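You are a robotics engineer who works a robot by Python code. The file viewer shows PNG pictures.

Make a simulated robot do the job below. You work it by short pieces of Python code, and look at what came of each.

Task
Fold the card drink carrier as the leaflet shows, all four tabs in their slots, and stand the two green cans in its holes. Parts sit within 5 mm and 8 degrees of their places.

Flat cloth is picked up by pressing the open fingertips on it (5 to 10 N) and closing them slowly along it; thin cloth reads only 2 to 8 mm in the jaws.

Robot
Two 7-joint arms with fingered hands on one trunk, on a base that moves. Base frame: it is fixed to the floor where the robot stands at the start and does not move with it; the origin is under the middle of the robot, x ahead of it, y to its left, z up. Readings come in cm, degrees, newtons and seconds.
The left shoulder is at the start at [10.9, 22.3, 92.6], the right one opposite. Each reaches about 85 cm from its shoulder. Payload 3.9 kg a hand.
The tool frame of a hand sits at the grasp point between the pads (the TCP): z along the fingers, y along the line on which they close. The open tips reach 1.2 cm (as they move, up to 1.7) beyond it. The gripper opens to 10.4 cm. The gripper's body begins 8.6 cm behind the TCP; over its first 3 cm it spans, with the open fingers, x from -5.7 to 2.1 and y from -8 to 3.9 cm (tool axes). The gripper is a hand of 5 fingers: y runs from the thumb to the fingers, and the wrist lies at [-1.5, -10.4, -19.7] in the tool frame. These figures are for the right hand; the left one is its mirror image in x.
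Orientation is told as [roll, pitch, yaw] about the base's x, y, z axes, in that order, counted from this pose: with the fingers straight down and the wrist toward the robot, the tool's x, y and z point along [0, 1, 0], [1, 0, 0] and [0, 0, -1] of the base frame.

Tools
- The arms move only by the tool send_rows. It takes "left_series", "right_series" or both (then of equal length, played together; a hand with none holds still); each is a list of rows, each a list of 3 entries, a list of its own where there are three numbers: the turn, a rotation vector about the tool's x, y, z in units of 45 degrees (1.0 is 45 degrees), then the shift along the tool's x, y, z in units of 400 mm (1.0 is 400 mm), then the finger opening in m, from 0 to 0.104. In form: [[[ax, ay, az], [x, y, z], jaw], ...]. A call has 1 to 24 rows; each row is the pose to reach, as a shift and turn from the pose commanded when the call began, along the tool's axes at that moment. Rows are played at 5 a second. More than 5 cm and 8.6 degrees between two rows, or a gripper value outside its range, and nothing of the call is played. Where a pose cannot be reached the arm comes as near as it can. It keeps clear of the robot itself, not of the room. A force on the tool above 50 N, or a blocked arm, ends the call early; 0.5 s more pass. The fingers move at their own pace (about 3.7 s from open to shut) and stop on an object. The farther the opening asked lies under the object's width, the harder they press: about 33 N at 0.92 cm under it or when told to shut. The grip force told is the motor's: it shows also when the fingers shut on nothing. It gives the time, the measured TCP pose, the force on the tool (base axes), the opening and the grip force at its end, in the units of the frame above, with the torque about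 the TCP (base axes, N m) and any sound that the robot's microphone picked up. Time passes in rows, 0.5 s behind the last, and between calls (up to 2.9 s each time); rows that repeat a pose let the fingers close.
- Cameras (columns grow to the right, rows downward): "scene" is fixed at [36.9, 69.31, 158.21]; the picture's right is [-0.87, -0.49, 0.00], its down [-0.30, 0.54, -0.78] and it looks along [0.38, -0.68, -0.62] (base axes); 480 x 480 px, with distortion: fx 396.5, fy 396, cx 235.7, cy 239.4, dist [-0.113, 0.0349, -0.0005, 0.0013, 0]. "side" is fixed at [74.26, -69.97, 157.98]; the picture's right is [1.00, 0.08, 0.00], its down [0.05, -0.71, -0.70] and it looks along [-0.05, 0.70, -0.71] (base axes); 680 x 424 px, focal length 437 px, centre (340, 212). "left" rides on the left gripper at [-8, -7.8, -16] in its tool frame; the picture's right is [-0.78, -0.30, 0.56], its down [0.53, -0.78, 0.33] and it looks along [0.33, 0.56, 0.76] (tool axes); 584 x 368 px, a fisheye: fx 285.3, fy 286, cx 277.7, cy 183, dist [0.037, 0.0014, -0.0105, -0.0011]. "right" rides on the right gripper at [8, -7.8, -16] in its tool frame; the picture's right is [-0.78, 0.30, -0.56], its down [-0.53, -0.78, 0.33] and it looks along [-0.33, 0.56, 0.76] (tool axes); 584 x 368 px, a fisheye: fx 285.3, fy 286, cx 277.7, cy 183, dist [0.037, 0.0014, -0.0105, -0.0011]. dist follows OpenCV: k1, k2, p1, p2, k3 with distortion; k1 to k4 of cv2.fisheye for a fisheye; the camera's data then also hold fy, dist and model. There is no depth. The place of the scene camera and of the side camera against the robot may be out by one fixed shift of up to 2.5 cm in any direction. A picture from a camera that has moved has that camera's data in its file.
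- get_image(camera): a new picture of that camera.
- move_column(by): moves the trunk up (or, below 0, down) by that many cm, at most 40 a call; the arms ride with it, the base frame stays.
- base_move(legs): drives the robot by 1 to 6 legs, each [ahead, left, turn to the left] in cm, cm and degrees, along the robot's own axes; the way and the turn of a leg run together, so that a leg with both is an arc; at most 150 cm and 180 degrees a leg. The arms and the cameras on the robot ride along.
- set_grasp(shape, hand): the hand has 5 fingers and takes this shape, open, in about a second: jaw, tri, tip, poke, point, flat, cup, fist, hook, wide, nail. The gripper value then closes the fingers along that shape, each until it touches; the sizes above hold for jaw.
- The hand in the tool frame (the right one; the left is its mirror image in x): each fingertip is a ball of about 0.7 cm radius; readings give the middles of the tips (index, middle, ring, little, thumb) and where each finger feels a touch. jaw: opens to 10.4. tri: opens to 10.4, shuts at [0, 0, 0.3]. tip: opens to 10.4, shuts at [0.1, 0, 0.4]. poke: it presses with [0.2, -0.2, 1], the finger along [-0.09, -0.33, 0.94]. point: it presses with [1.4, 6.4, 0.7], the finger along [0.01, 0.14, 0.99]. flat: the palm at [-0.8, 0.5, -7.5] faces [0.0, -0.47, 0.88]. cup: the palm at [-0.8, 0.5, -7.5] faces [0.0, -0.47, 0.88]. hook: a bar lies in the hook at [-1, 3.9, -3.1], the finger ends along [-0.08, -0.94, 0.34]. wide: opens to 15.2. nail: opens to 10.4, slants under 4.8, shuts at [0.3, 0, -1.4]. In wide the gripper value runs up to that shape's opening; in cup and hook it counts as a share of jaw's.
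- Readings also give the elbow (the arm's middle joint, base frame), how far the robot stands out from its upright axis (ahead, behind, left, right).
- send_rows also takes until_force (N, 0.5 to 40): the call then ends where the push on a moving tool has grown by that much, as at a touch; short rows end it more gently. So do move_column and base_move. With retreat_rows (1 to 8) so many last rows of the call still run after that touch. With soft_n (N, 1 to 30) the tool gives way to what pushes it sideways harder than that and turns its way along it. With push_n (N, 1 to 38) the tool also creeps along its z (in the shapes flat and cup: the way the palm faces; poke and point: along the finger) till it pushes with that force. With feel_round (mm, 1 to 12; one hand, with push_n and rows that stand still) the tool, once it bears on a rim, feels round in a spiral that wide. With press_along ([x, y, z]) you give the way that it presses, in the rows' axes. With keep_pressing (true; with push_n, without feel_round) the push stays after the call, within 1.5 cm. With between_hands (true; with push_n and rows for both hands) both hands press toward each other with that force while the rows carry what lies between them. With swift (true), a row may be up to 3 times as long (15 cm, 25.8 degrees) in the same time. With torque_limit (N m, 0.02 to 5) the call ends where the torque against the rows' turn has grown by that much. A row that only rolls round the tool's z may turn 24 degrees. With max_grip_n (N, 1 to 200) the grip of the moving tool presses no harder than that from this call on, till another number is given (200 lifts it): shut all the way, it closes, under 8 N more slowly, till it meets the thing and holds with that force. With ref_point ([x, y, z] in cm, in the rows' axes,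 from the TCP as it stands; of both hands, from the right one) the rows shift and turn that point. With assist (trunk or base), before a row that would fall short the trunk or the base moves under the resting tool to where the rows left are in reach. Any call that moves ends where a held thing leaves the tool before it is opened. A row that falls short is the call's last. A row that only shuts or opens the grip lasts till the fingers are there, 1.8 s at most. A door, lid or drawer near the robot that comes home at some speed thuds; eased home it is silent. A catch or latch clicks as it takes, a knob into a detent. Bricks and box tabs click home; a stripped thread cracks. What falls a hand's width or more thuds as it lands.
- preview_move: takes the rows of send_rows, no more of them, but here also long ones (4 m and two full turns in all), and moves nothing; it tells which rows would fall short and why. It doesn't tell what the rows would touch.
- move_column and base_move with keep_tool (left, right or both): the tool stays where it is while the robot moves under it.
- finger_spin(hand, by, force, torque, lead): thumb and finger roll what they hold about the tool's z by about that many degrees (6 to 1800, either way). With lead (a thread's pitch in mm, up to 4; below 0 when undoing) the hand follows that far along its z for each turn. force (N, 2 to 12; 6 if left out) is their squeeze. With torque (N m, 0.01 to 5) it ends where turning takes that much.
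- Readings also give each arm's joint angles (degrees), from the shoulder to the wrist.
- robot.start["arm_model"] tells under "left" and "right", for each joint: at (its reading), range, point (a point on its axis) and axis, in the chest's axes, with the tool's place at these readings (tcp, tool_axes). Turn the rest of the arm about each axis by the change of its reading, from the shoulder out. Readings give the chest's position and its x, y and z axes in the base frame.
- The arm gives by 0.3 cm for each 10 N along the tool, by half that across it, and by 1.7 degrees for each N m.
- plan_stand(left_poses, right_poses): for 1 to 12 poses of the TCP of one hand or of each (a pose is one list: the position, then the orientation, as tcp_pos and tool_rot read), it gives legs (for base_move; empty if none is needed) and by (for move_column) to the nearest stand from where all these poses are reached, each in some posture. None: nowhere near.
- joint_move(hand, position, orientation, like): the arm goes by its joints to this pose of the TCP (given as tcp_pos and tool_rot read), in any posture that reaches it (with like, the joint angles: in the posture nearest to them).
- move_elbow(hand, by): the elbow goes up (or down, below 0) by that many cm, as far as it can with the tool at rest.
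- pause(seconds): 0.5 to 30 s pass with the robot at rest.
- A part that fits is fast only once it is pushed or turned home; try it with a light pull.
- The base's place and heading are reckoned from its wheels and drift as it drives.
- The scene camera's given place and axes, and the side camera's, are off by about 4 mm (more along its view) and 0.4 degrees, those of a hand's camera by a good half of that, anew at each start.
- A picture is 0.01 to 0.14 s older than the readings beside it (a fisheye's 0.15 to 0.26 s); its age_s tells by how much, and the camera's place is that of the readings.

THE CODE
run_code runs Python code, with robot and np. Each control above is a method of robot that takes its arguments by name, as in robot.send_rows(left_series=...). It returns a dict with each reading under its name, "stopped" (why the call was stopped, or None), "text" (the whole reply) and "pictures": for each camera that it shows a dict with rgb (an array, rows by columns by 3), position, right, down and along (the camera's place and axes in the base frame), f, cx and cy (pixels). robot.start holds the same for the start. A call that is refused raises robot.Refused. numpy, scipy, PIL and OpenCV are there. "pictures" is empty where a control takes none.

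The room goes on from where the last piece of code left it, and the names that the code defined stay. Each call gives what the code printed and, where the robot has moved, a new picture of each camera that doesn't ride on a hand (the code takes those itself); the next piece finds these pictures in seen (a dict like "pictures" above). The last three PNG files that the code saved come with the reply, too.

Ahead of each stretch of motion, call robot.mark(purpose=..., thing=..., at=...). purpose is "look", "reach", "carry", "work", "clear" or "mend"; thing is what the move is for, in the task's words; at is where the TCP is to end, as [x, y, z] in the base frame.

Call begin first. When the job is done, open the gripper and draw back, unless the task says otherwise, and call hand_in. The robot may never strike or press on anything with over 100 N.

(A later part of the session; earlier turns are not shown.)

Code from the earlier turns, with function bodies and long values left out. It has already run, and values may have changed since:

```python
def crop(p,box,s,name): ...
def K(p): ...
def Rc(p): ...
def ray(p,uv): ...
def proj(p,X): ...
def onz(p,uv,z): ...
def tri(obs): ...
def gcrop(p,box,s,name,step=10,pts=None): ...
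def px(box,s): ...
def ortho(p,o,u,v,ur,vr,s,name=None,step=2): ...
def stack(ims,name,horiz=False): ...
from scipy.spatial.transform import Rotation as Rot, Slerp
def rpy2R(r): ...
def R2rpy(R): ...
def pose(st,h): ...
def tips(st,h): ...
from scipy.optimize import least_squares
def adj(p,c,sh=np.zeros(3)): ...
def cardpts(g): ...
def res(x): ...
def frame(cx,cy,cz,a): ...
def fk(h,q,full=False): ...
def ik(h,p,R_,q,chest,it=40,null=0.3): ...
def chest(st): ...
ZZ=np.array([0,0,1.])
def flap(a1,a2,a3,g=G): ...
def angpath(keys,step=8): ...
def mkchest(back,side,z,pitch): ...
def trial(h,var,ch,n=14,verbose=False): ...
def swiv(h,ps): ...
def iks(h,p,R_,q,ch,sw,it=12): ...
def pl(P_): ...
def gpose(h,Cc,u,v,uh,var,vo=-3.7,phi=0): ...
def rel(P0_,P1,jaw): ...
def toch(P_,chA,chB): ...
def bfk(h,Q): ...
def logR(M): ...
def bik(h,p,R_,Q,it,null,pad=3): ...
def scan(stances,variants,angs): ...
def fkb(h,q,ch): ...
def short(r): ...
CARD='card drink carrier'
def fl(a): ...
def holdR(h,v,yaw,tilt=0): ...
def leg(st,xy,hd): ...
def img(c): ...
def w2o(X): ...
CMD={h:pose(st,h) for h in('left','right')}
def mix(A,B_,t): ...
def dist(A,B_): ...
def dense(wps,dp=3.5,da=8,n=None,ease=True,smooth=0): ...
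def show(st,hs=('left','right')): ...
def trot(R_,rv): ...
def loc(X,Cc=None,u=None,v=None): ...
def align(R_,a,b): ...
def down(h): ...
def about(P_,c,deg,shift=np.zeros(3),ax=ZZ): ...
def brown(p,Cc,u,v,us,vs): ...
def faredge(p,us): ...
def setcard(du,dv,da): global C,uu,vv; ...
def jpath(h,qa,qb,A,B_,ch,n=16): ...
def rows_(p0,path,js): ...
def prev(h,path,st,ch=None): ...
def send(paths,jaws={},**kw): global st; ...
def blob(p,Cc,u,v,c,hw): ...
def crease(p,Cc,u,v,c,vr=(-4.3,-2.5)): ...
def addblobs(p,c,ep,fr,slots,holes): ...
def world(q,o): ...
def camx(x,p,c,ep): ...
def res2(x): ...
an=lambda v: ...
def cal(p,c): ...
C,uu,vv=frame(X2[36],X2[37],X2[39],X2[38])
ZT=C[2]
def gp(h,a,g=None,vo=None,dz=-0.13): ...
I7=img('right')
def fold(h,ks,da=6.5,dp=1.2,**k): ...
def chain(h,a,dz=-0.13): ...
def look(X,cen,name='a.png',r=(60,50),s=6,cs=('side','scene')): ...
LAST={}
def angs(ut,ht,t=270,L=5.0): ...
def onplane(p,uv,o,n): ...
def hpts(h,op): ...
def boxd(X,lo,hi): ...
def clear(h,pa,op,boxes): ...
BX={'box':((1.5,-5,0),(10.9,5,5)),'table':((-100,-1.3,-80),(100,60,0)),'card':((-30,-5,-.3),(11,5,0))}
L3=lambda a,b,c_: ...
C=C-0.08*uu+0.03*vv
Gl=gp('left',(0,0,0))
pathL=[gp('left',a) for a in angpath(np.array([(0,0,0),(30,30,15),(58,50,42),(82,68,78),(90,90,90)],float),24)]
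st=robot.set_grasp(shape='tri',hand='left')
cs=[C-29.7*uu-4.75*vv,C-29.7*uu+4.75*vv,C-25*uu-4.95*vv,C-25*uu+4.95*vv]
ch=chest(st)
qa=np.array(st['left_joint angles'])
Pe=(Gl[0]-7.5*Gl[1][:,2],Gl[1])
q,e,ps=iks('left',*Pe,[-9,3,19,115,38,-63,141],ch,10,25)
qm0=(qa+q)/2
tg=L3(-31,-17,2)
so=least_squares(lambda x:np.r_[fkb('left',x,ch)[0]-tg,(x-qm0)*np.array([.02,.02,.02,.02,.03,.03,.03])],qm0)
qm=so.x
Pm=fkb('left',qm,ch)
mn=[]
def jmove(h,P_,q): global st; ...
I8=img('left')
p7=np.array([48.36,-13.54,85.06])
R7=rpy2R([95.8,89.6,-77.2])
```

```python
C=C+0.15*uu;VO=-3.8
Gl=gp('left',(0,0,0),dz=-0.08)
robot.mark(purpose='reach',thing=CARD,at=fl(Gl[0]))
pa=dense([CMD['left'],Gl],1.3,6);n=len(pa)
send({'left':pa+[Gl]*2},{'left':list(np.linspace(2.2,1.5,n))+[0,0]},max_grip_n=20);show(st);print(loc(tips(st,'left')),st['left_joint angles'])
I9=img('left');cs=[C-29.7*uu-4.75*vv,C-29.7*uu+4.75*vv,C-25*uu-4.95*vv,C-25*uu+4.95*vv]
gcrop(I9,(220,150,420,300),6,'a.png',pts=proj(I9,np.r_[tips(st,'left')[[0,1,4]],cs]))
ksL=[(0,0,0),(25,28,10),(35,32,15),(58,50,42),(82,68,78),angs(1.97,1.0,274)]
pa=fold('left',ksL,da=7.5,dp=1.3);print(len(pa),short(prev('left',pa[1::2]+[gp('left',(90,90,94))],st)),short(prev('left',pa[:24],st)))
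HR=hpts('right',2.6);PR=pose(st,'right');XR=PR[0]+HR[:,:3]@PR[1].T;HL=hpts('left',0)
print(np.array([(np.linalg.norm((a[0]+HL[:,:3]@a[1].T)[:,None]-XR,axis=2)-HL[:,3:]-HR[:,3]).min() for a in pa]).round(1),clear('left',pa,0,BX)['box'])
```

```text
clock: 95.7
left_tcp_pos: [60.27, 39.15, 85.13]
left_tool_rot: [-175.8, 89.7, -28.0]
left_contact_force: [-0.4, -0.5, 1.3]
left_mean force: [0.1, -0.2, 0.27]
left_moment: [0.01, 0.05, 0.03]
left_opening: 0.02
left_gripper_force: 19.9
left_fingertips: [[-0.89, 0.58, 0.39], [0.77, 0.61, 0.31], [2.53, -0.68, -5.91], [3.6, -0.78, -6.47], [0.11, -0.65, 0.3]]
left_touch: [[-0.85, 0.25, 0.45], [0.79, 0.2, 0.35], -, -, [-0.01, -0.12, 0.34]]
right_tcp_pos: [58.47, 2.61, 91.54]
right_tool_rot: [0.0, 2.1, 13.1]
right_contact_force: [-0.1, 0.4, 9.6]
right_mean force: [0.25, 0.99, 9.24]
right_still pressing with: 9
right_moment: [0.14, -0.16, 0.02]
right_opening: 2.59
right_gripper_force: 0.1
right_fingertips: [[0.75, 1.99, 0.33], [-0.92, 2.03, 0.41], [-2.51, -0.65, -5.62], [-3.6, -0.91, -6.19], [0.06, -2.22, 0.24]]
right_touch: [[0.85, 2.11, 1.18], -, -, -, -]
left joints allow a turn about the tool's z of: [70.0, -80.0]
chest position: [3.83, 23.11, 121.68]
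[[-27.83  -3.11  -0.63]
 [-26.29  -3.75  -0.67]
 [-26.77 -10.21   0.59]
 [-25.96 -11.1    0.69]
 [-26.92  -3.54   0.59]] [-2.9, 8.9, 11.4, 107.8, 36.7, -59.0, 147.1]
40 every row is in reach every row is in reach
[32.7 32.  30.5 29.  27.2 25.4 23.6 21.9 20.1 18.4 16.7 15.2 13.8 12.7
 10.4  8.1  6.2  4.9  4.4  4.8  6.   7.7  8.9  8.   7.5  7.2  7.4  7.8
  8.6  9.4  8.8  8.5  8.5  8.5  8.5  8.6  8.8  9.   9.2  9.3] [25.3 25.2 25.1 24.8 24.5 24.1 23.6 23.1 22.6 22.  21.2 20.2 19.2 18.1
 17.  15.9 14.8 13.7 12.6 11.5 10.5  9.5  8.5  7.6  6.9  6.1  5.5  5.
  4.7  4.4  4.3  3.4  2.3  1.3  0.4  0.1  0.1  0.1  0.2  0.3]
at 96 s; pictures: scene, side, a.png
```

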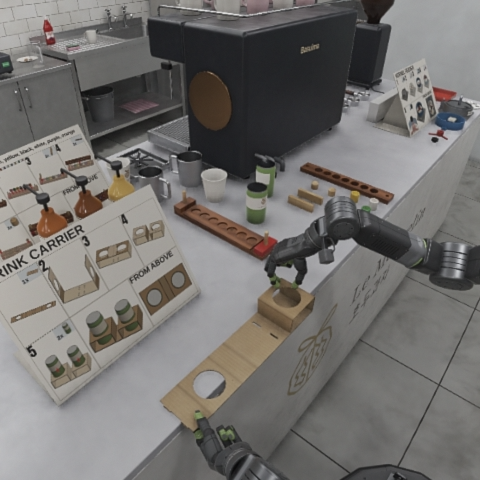

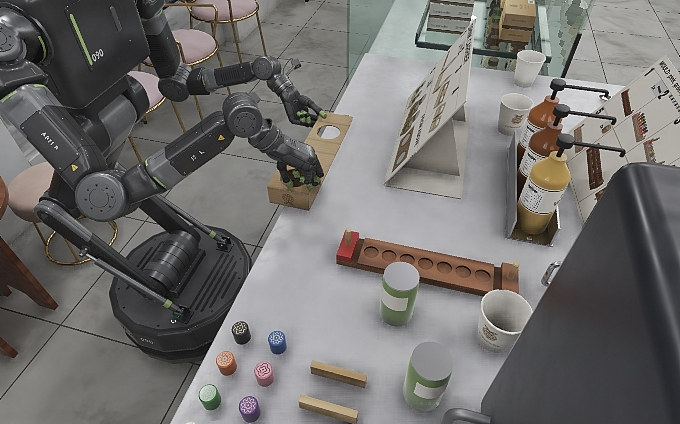

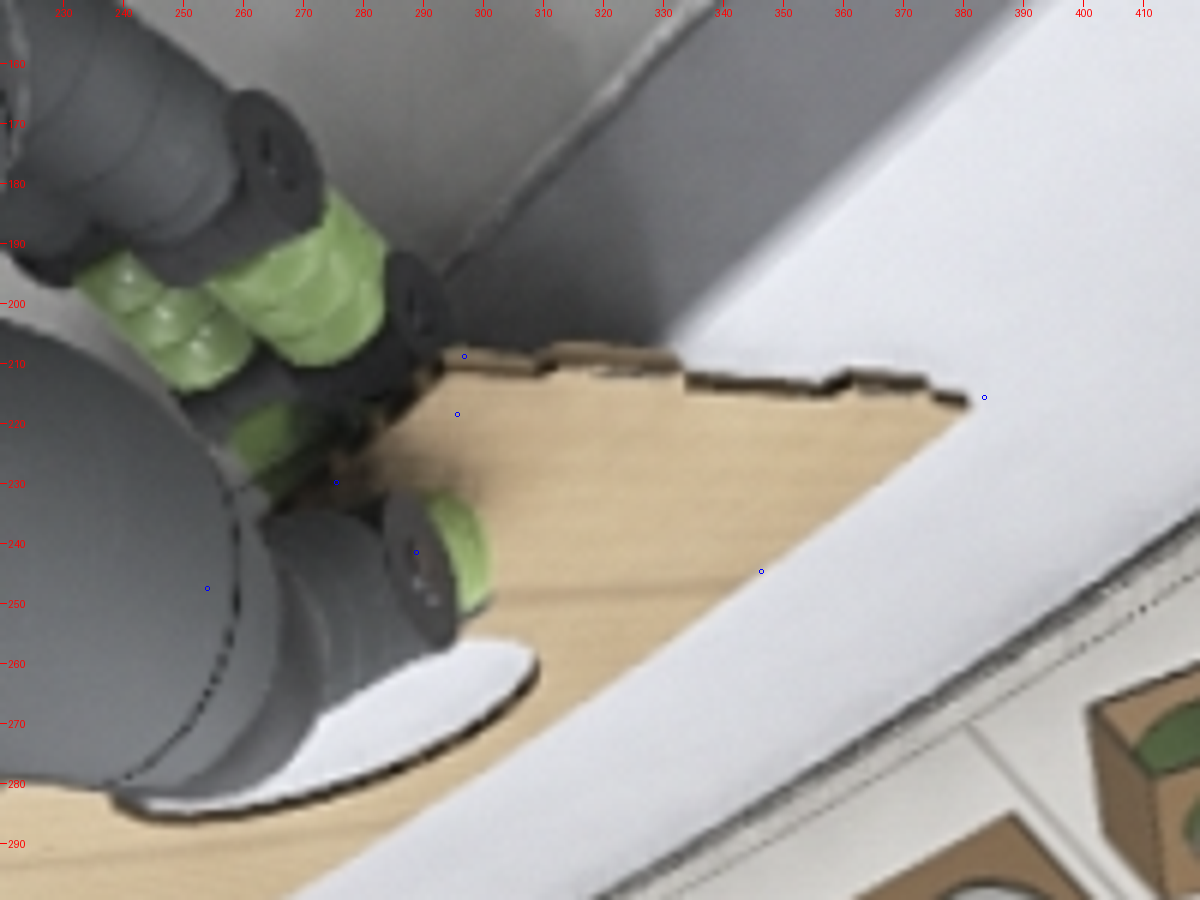

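```python
C=C+0.2*uu;GG=2.25
aL=angs(2.2,1.15,274)
pa=fold('left',[(0,0,0),(25,28,10),(35,32,15),(58,50,42),(78,70,86),aL],da=7.5,dp=1.3)
print(clear('left',pa,0,BX)['box'][-8:])
robot.mark(purpose='work',thing=CARD,at=fl(gp('left',(90,90,90))[0]))
send({'left':pa[:20]});print(st['left_joint angles'],st['left_contact_force'],dist(pose(st,'left'),CMD['left']))
r=short(prev('left',pa[20:],st));print(r)
if r.startswith('every') and not st['stopped']: send({'left':pa[20:]})
show(st);print(st['left_joint angles'])
look(chain('left',aL),C+3*ZZ,r=(45,38),s=8)
Ir=img('right');gcrop(Ir,(40,60,260,240),6,'b.png',pts=proj(Ir,chain('left',aL)));gcrop(img('left'),(220,150,420,300),5,'c.png')
```

```text
[2.9 1.8 0.8 0.2 0.2 0.2 0.4 0.4]
[22.9, 8.8, -57.8, 99.3, -79.3, -97.1, 121.3] [0.3, 0.2, -2.1] (np.float64(0.1133465953525667), np.float64(0.2529043006985121))
every row is in reach
clock: 105.6
left_tcp_pos: [54.96, 14.58, 88.88]
left_tool_rot: [109.9, 3.9, -102.5]
left_contact_force: [-1.7, 2.5, -0.5]
left_moment: [-0.09, 0.0, 0.0]
left_opening: 0.02
left_gripper_force: 20.2
left_fingertips: [[-1.21, 0.52, 0.47], [0.84, 0.51, 0.28], [2.48, -0.42, -6.55], [3.72, -0.4, -7.1], [-0.2, -0.7, 0.34]]
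left_touch: [[-1.27, 0.19, 0.4], [0.76, 0.01, 0.34], -, -, [-0.11, -0.26, 0.35]]
right_tcp_pos: [58.49, 2.63, 91.49]
right_tool_rot: [-0.1, 2.3, 13.0]
right_contact_force: [1.1, 0.1, 6.0]
right_still pressing with: 9
right_moment: [0.05, -0.15, 0.01]
right_opening: 2.81
right_gripper_force: 0.0
right_fingertips: [[0.86, 2.12, 0.34], [-0.88, 2.0, 0.38], [-2.51, -0.65, -5.62], [-3.66, -0.9, -6.21], [-0.03, -2.11, 0.3]]
right_touch: [[1.09, 2.14, 1.25], [-1.25, 1.87, 1.19], -, -, -]
left joints allow a turn about the tool's z of: [200.0, -110.0]
chest position: [3.95, 23.02, 121.68]
[36.8, 30.7, -87.6, 88.2, -100.6, -45.7, 39.4]
side (258, 129, 348, 205)
scene (224, 279, 314, 355)
at 106 s; pictures: scene, side, a.png, b.png, c.png
```

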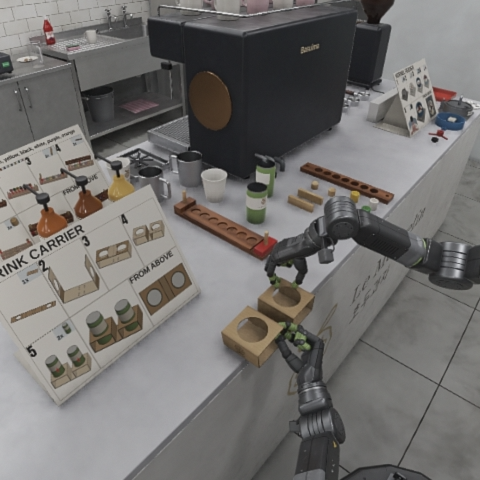

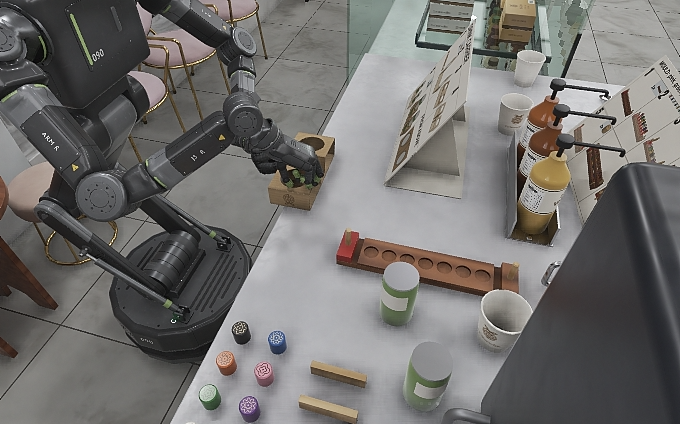

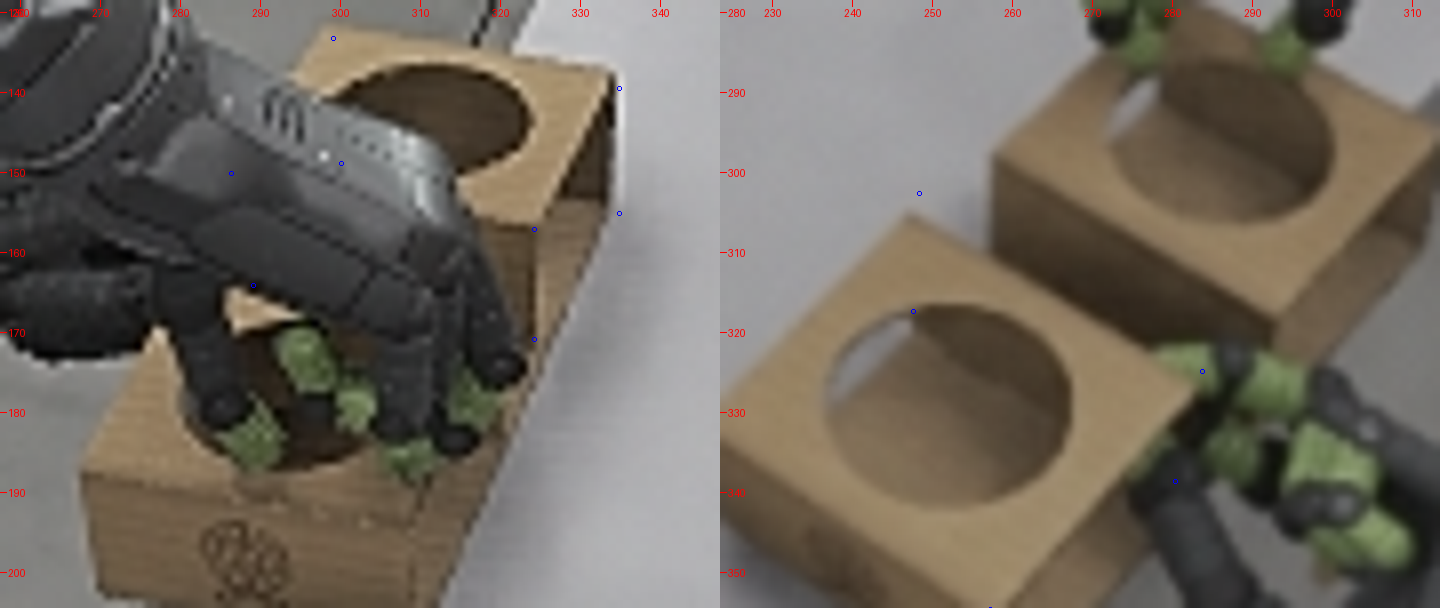

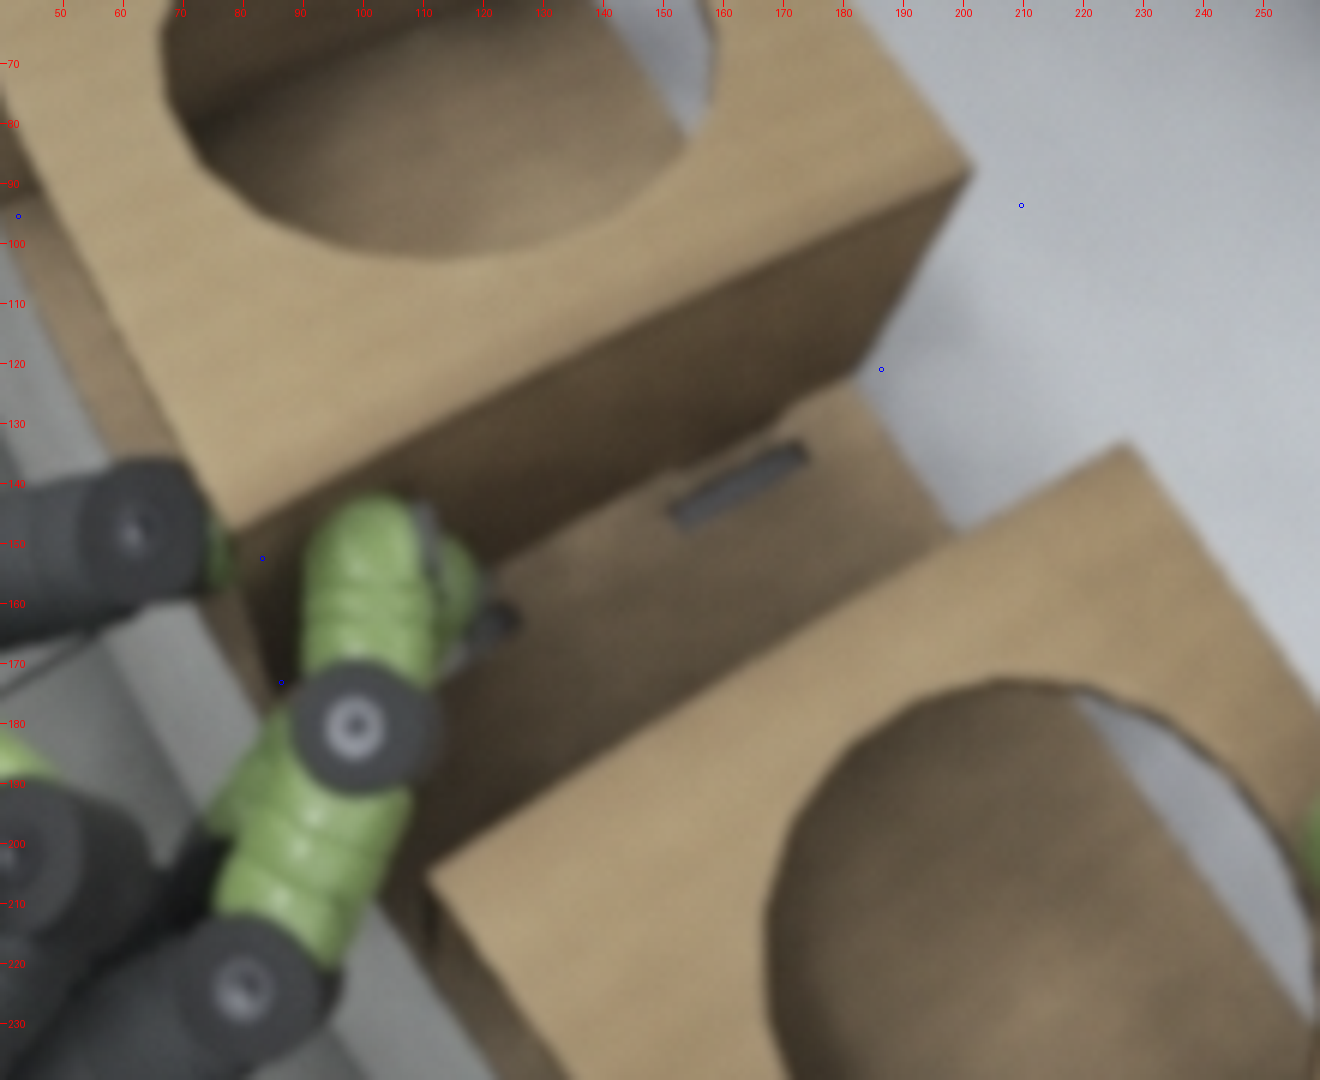

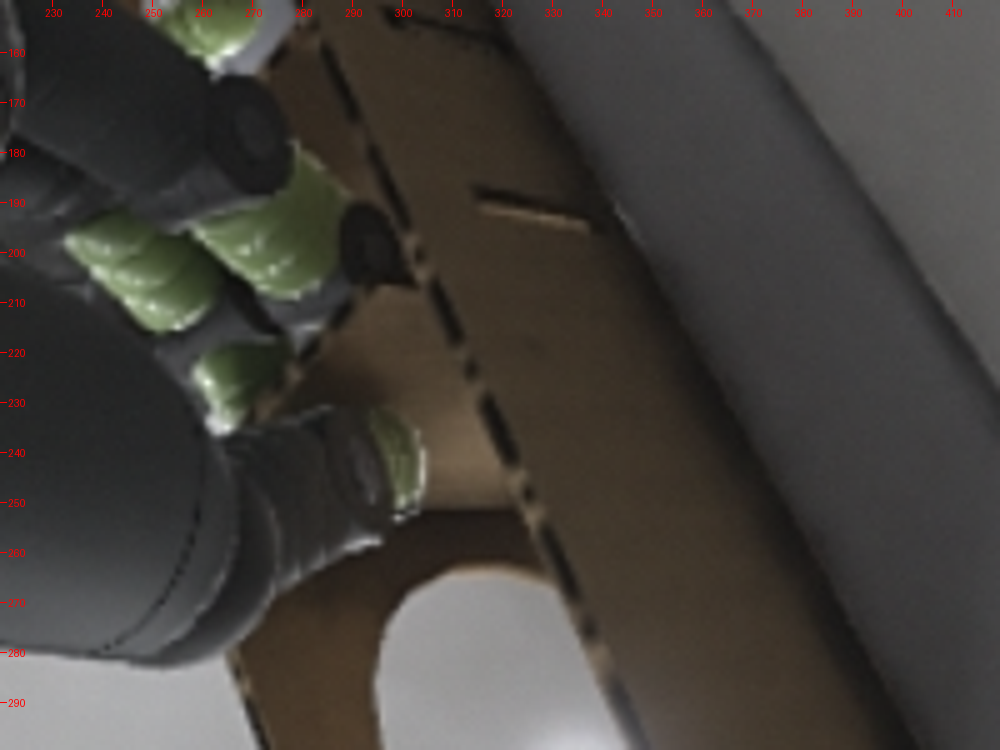

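```python
f=px((40,60),6);S=onz(Ir,f(738,485),ZT);print('slot',loc(S),'near slot far end',loc(onz(Ir,f(518,614),ZT)))
print('bot',loc(onplane(Ir,f(858,372),S+2.22*vv,vv)),'top',loc(onplane(Ir,f(974,172),S+2.45*vv,vv)),'neartop',loc(onplane(Ir,f(235,532),S-7.45*vv,vv)))
print('Rbox',loc(onz(Ir,f(1127,438),ZT+5)),loc(onz(Ir,f(428,878),ZT+5)))
for z in(5.8,6.0,6.2): print(z,loc(onz(Ir,f(974,172),ZT+z)),loc(onz(Ir,f(235,532),ZT+z)),loc(onz(Ir,f(858,372),ZT+z-4.8)))
f3=px((224-90,279),8)
print(tri([(Ir,f(974,172)),(LAST['scene'],f3(908,211)),(LAST['side'],px((258,129),8)(533,224))]),loc(tri([(Ir,f(974,172)),(LAST['scene'],f3(908,211)),(LAST['side'],px((258,129),8)(533,224))])[0]))
print(loc(tri([(Ir,f(1127,438)),(LAST['scene'],f3(992,152))])[0]),loc(tri([(Ir,f(974,172)),(LAST['scene'],f3(908,211))])[0]))
print(loc(tips(st,'left')),loc(pose(st,'left')[0]),loc(CMD['left'][0]))
stack([ortho(Ir,C+z*ZZ,uu,vv,(-16,14),(-7,7),40,step=1) for z in(0,5)],'b.png')
```

```text
slot [-1.99  2.45  0.  ] near slot far end [-1.83 -1.33  0.  ]
bot [-2.46  4.67  0.83] top [-2.66  4.9   5.64] neartop [-2.42 -5.    5.56]
Rbox [1.18 5.01 5.  ] [ 1.49 -4.99  5.  ]
5.8 [-2.59  4.79  5.8 ] [-2.32 -5.03  5.8 ] [-2.41  4.58  1.  ]
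6.0 [-2.51  4.64  6.  ] [-2.24 -5.06  6.  ] [-2.34  4.47  1.2 ]
6.2 [-2.42  4.49  6.2 ] [-2.15 -5.09  6.2 ] [-2.28  4.35  1.4 ]
(array([63.4 , 13.07, 91.  ]), [0.09, 0.1, 0.13]) [-2.49  4.78  5.81]
[1.26 4.75 5.38] [-2.55  4.77  5.92]
[[ -1.73  -2.94   2.68]
 [ -1.62  -3.82   4.54]
 [ -2.64 -10.79   3.82]
 [ -2.56 -11.73   4.8 ]
 [ -2.89  -3.4    3.67]] [-2.19 -3.79  3.69] [-2.01 -3.8   3.76]
at 106 s; pictures: b.png
```

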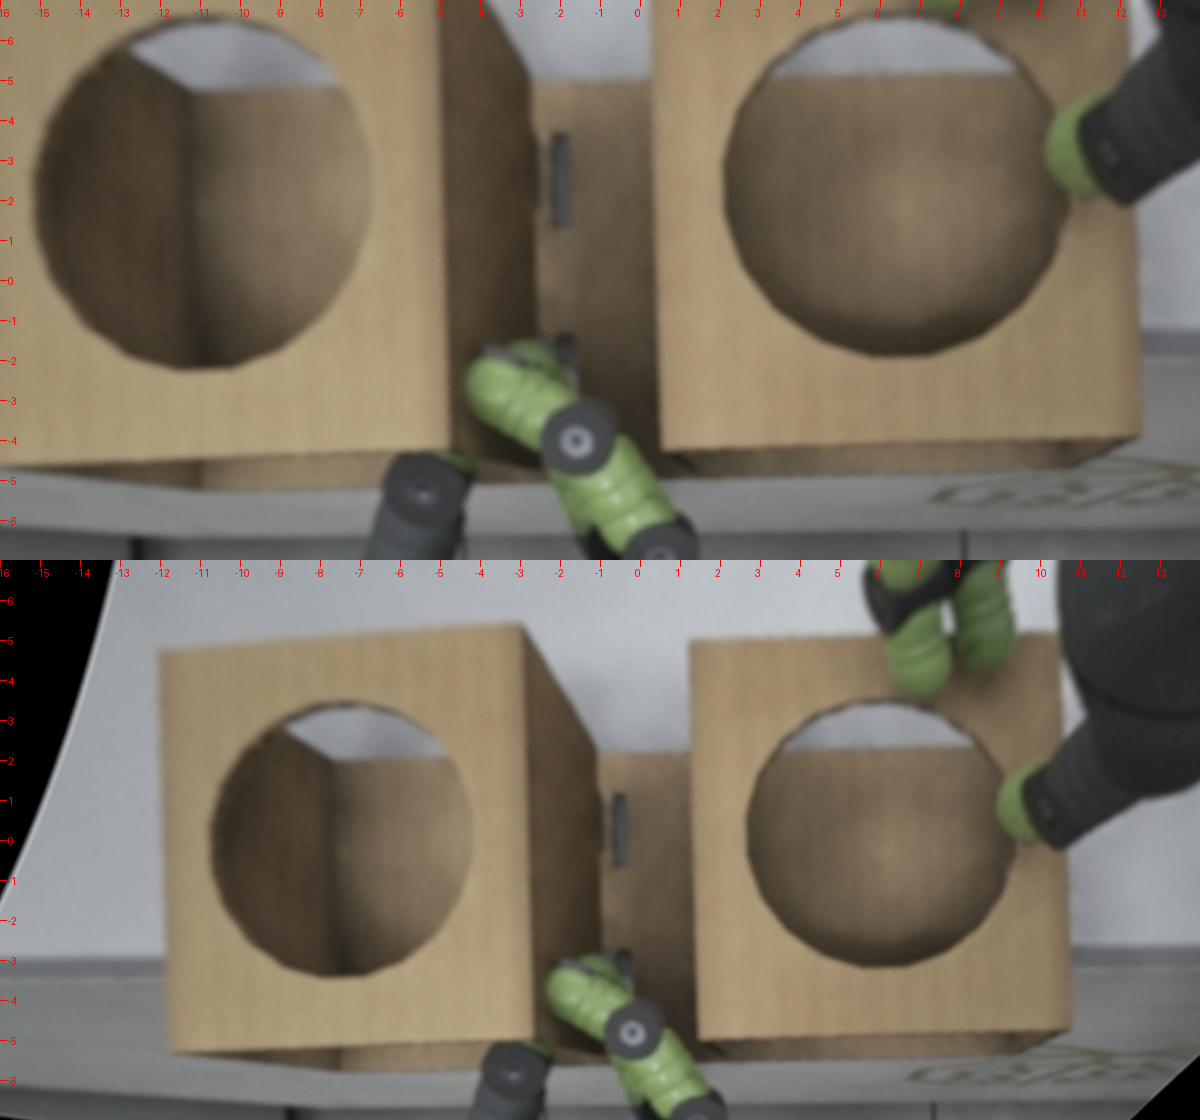

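```python
A=CMD['left'];A2=about(A,A[0],1.5,0.5*uu-0.3*ZZ-0.1*vv)
send({'left':dense([A,A2],.25,2)+[A2]*2});show(st)
Ir=img('right');gcrop(Ir,(90,80,230,190),9,'b.png');gcrop(img('left'),(250,150,370,250),7,'c.png')
print(loc(pose(st,'left')[0]),loc(CMD['left'][0]))
```

```text
clock: 107.1
left_tcp_pos: [54.91, 14.01, 88.7]
left_tool_rot: [110.1, 4.1, -101.0]
left_contact_force: [0.9, 0.0, -0.4]
left_mean force: [0.44, 0.45, -0.1]
left_moment: [-0.03, 0.02, -0.06]
left_opening: 0.03
left_gripper_force: 19.9
left_fingertips: [[-0.23, 0.68, 0.44], [0.89, 0.53, 0.38], [2.48, -0.42, -6.55], [3.72, -0.4, -7.1], [0.12, -0.54, 0.25]]
left_touch: [[-0.3, 0.32, 0.37], [0.84, 0.29, 0.35], -, -, [0.24, -0.13, 0.29]]
right_tcp_pos: [58.54, 2.61, 91.51]
right_tool_rot: [0.0, 2.0, 13.1]
right_contact_force: [1.7, 1.2, 10.4]
right_mean force: [0.23, 0.46, 9.75]
right_still pressing with: 9
right_moment: [0.15, -0.2, 0.0]
right_opening: 2.69
right_gripper_force: 0.0
right_fingertips: [[0.89, 2.04, 0.43], [-0.88, 2.0, 0.38], [-2.51, -0.65, -5.62], [-3.66, -0.9, -6.21], [-0.03, -2.11, 0.3]]
right_touch: [[0.92, 2.18, 1.2], -, -, -, -]
left joints allow a turn about the tool's z of: [190.0, -100.0]
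chest position: [3.95, 22.99, 121.68]
[-1.62 -3.72  3.51] [-1.51 -3.9   3.46]
at 107 s; pictures: scene, side, b.png, c.png
```

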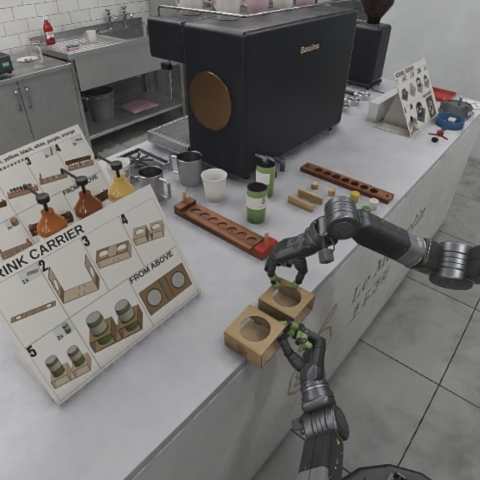

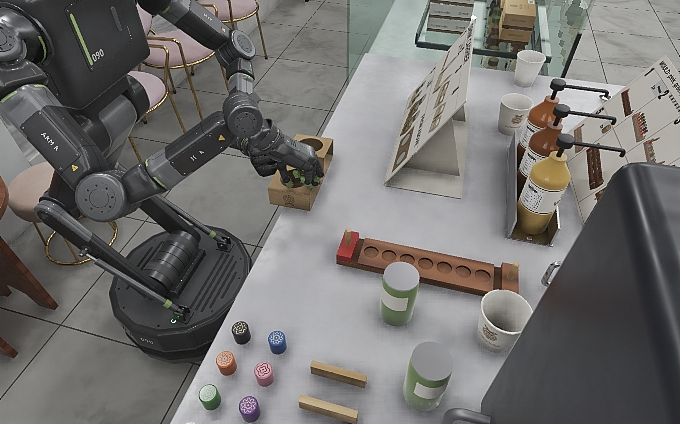

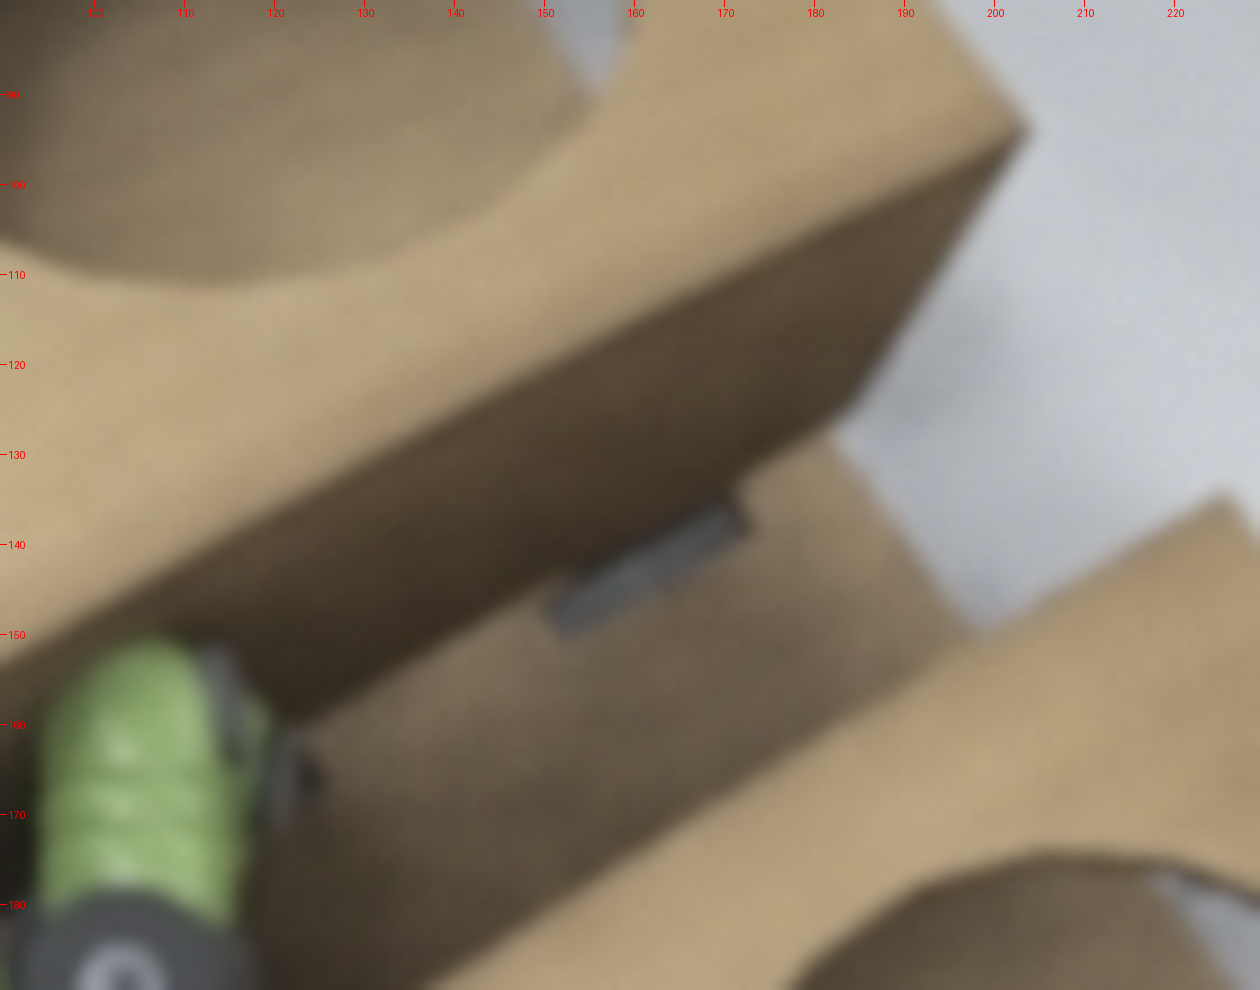

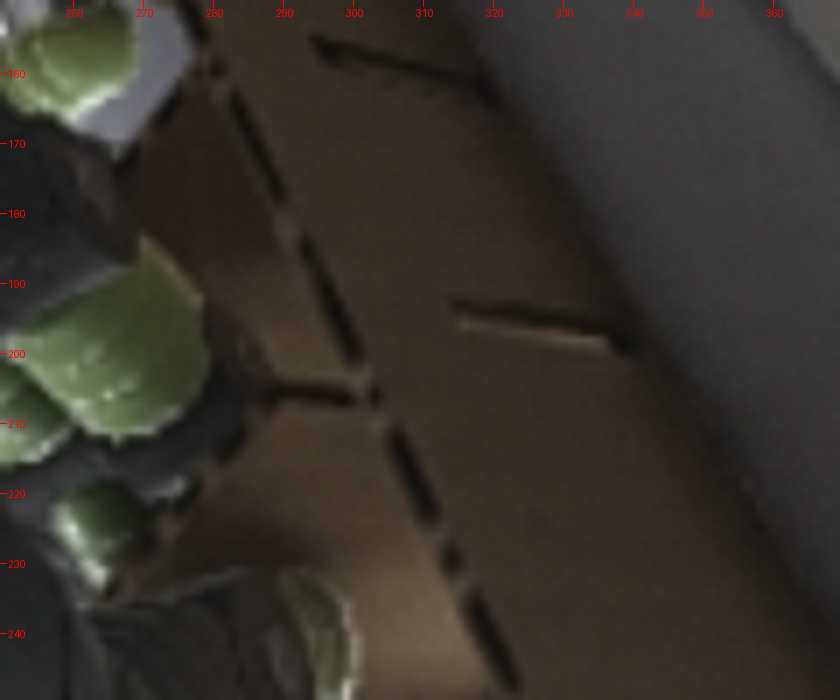

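```python
f=px((90,80),9);M=Rot.from_euler('z',1.6,degrees=True).as_matrix();u2,v2=M@uu,M@vv
E1=onz(Ir,f(565,640),ZT);E2=onz(Ir,f(755,535),ZT);S=(E1+E2)/2-0.24*u2;print(loc(E1),loc(E2))
for n,uv,dv in(('bot',(852,412),2.22),('top',(1032,128),2.45),('tab',(645,545),0)):
    print(n,loc(onplane(Ir,f(*uv),S+dv*v2,v2),S,u2,v2))
for z in(.3,.5,.7,.9): print(z,loc(onz(Ir,f(852,412),ZT+z),S,u2,v2),loc(onz(Ir,f(645,545),ZT+z-.22),S,u2,v2))
look(None,C+3*ZZ,r=(45,38),s=8)
```

```text
[-1.69  1.1   0.  ] [-1.74  3.36  0.  ]
bot [-0.09  2.22  1.05]
top [-0.17  2.45  5.74]
tab [-0.14  0.    0.22]
0.3 [-0.32  2.65  0.3 ] [-0.18  0.06  0.08]
0.5 [-0.25  2.54  0.5 ] [-0.12 -0.03  0.28]
0.7 [-0.19  2.42  0.7 ] [-0.06 -0.12  0.48]
0.9 [-0.13  2.31  0.9 ] [-0.   -0.21  0.68]
side (258, 129, 348, 205)
scene (224, 279, 314, 355)
at 107 s; pictures: a.png
```

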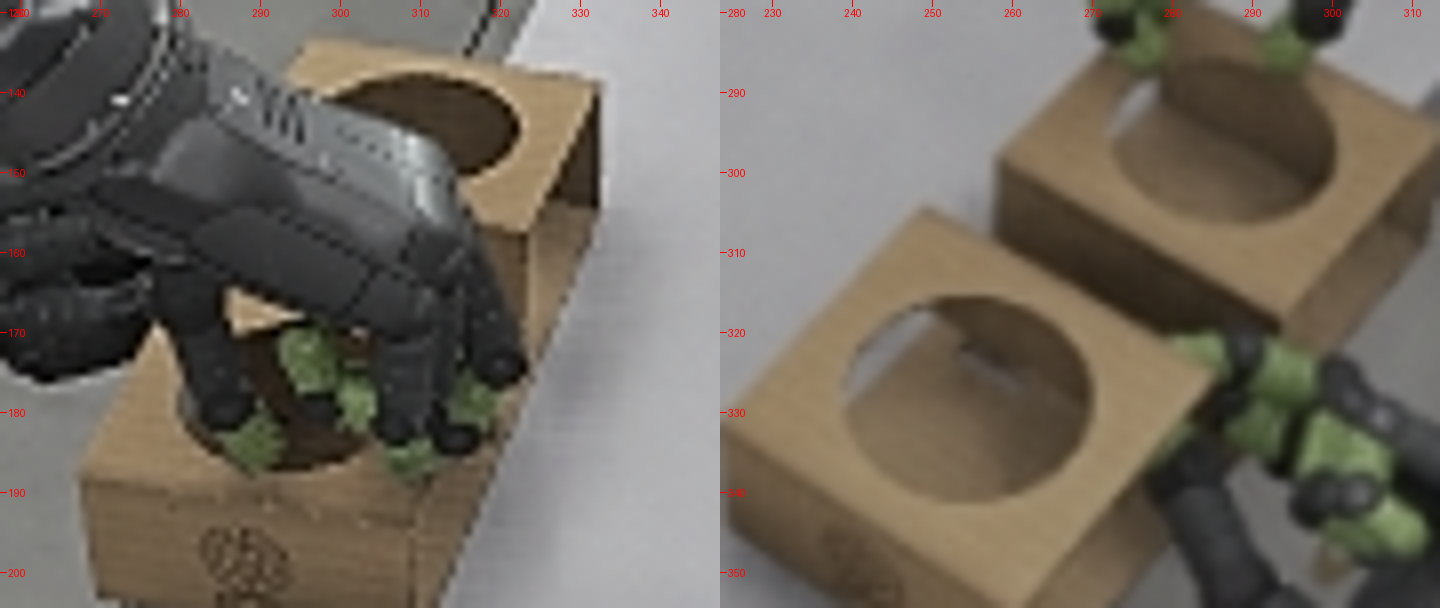

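```python
A=CMD['left'];A2=(A[0]+0.22*uu-0.45*ZZ,A[1])
send({'left':dense([A,A2],.2,2,ease=False)});show(st,['left'])
Ir=img('right');gcrop(Ir,(90,80,230,190),9,'b.png');gcrop(img('left'),(250,150,370,250),7,'c.png');look(None,C+3*ZZ,r=(35,30),s=10)
print(loc(pose(st,'left')[0]),loc(CMD['left'][0]))
```

```text
clock: 108.1
left_tcp_pos: [54.69, 13.9, 88.26]
left_tool_rot: [110.1, 4.1, -101.0]
left_contact_force: [-0.6, 2.6, 0.4]
left_moment: [-0.1, 0.06, -0.06]
left_opening: 0.02
left_gripper_force: 19.9
left_fingertips: [[-0.79, 0.65, 0.39], [0.78, 0.48, 0.35], [2.48, -0.42, -6.55], [3.72, -0.4, -7.1], [-0.05, -0.68, 0.29]]
left_touch: [[-0.8, 0.2, 0.42], [0.81, -0.09, 0.29], -, -, [-0.01, -0.17, 0.35]]
left joints allow a turn about the tool's z of: [180.0, -90.0]
chest position: [3.91, 23.03, 121.68]
side (268, 137, 338, 197)
scene (234, 287, 304, 347)
[-1.46 -3.91  3.07] [-1.29 -3.9   3.01]
at 108 s; pictures: scene, side, b.png, c.png, a.png
```

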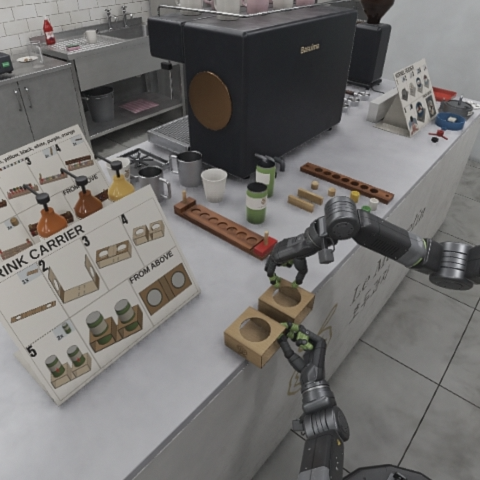

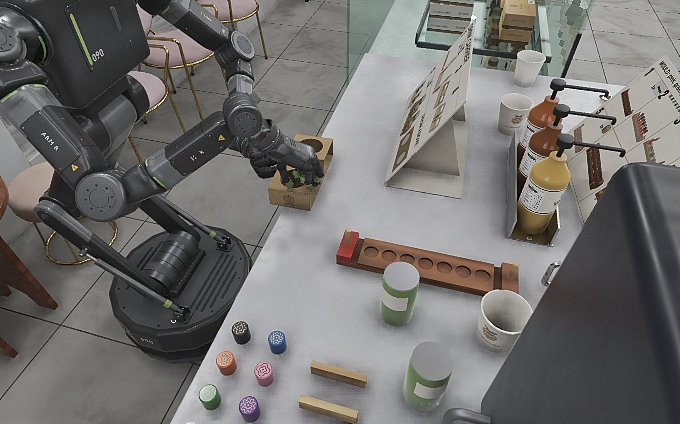

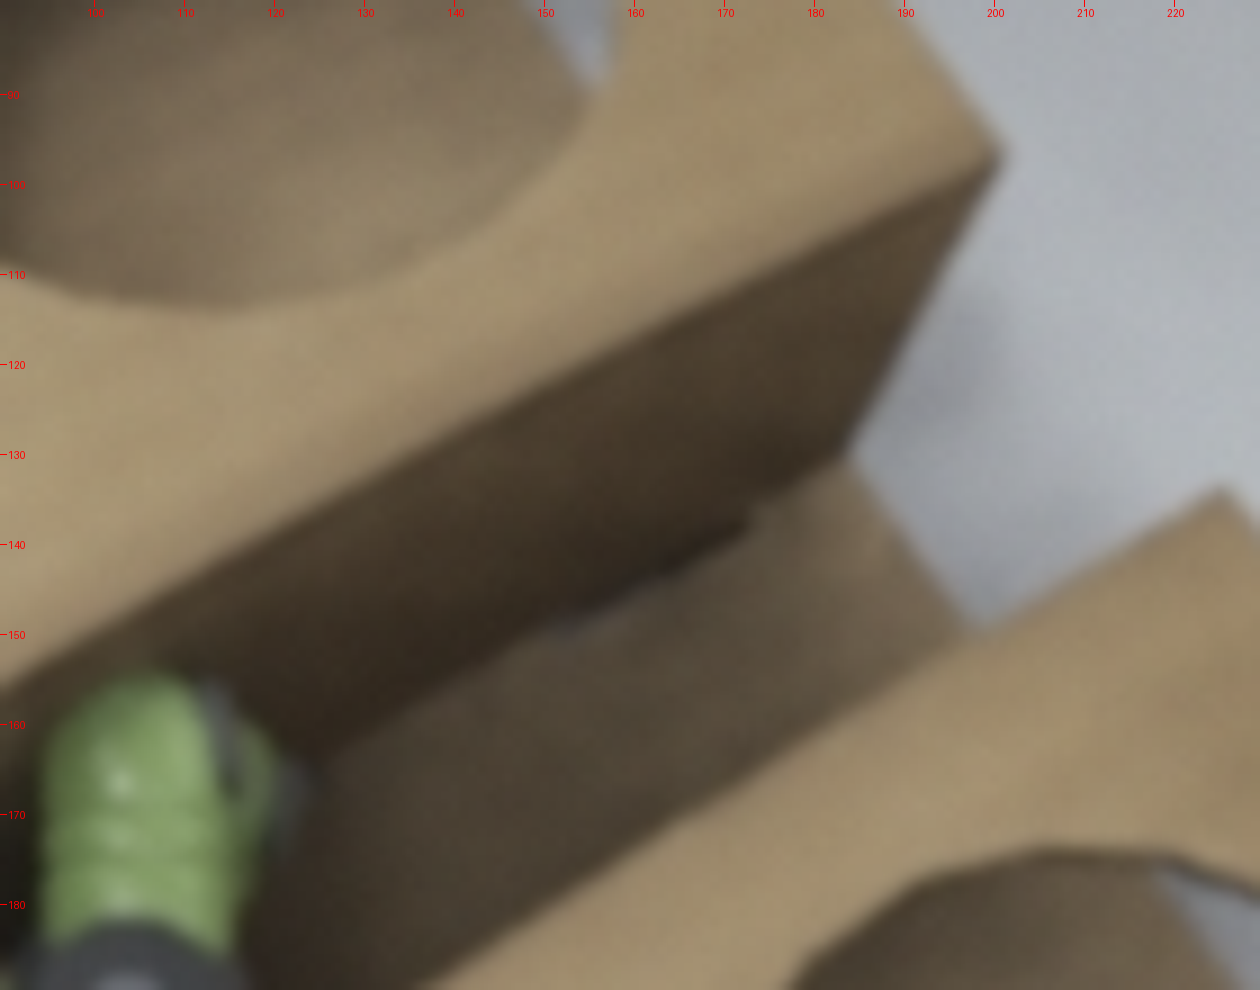

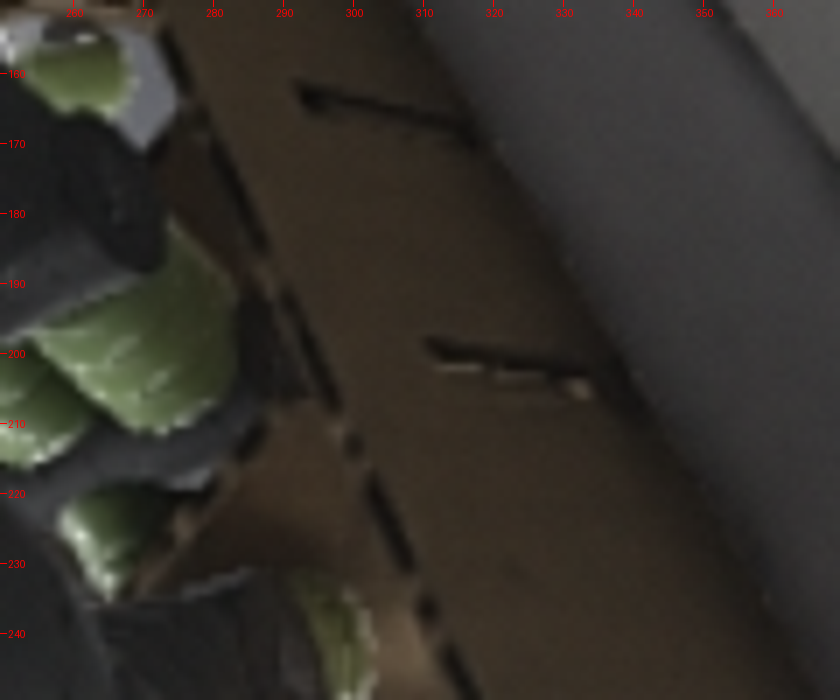

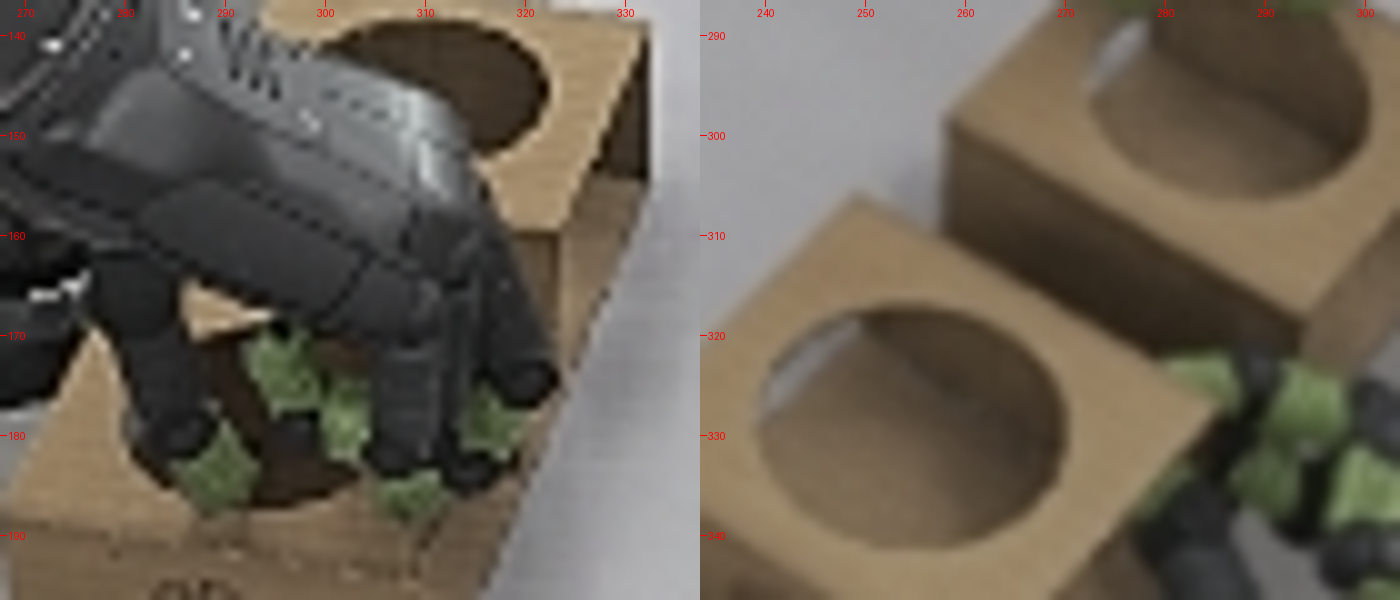

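```python
A=CMD['left']
send({'left':dense([A,(A[0]-0.85*ZZ,A[1])],.12,2,ease=False)},until_force=7);show(st);print(loc(pose(st,'left')[0]))
Ir=img('right');gcrop(Ir,(90,80,230,190),9,'b.png');gcrop(img('left'),(250,150,370,250),7,'c.png');look(None,C+3*ZZ,r=(35,30),s=10)
```

```text
STOPPED stopped in row 6 (left hand): the force on the tool changed by as much as was asked; the commanded pose now lies on the row's line, as far along as the tool got
clock: 109.9
left_tcp_pos: [54.62, 13.79, 88.12]
left_tool_rot: [110.1, 3.9, -101.3]
left_contact_force: [-0.7, 1.4, 0.8]
left_moment: [-0.07, -0.01, -0.03]
left_opening: 0.02
left_gripper_force: 19.7
left_fingertips: [[-1.0, 0.6, 0.44], [0.84, 0.47, 0.42], [2.48, -0.42, -6.55], [3.72, -0.4, -7.1], [-0.05, -0.68, 0.29]]
left_touch: [[-1.13, 0.25, 0.34], [0.79, 0.02, 0.34], -, -, [-0.1, -0.18, 0.29]]
right_tcp_pos: [58.46, 2.48, 91.59]
right_tool_rot: [-0.1, 2.1, 13.0]
right_contact_force: [0.9, 0.5, 9.7]
right_still pressing with: 9
right_moment: [0.1, -0.16, 0.03]
right_opening: 2.73
right_gripper_force: 0.0
right_fingertips: [[0.78, 2.02, 0.47], [-0.93, 2.11, 0.43], [-2.51, -0.65, -5.62], [-3.66, -0.9, -6.21], [-0.03, -2.11, 0.3]]
right_touch: [[0.85, 2.18, 1.22], -, -, -, -]
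left joints allow a turn about the tool's z of: [180.0, -90.0]
chest position: [3.9, 23.02, 121.67]
heard: click, click
stopped in row 6 (left hand): the force on the tool changed by as much as was asked; the commanded pose now lies on the row's line, as far along as the tool got
[-1.34 -3.96  2.93]
side (268, 137, 338, 197)
scene (234, 287, 304, 347)
at 110 s; pictures: scene, side, b.png, c.png, a.png
```

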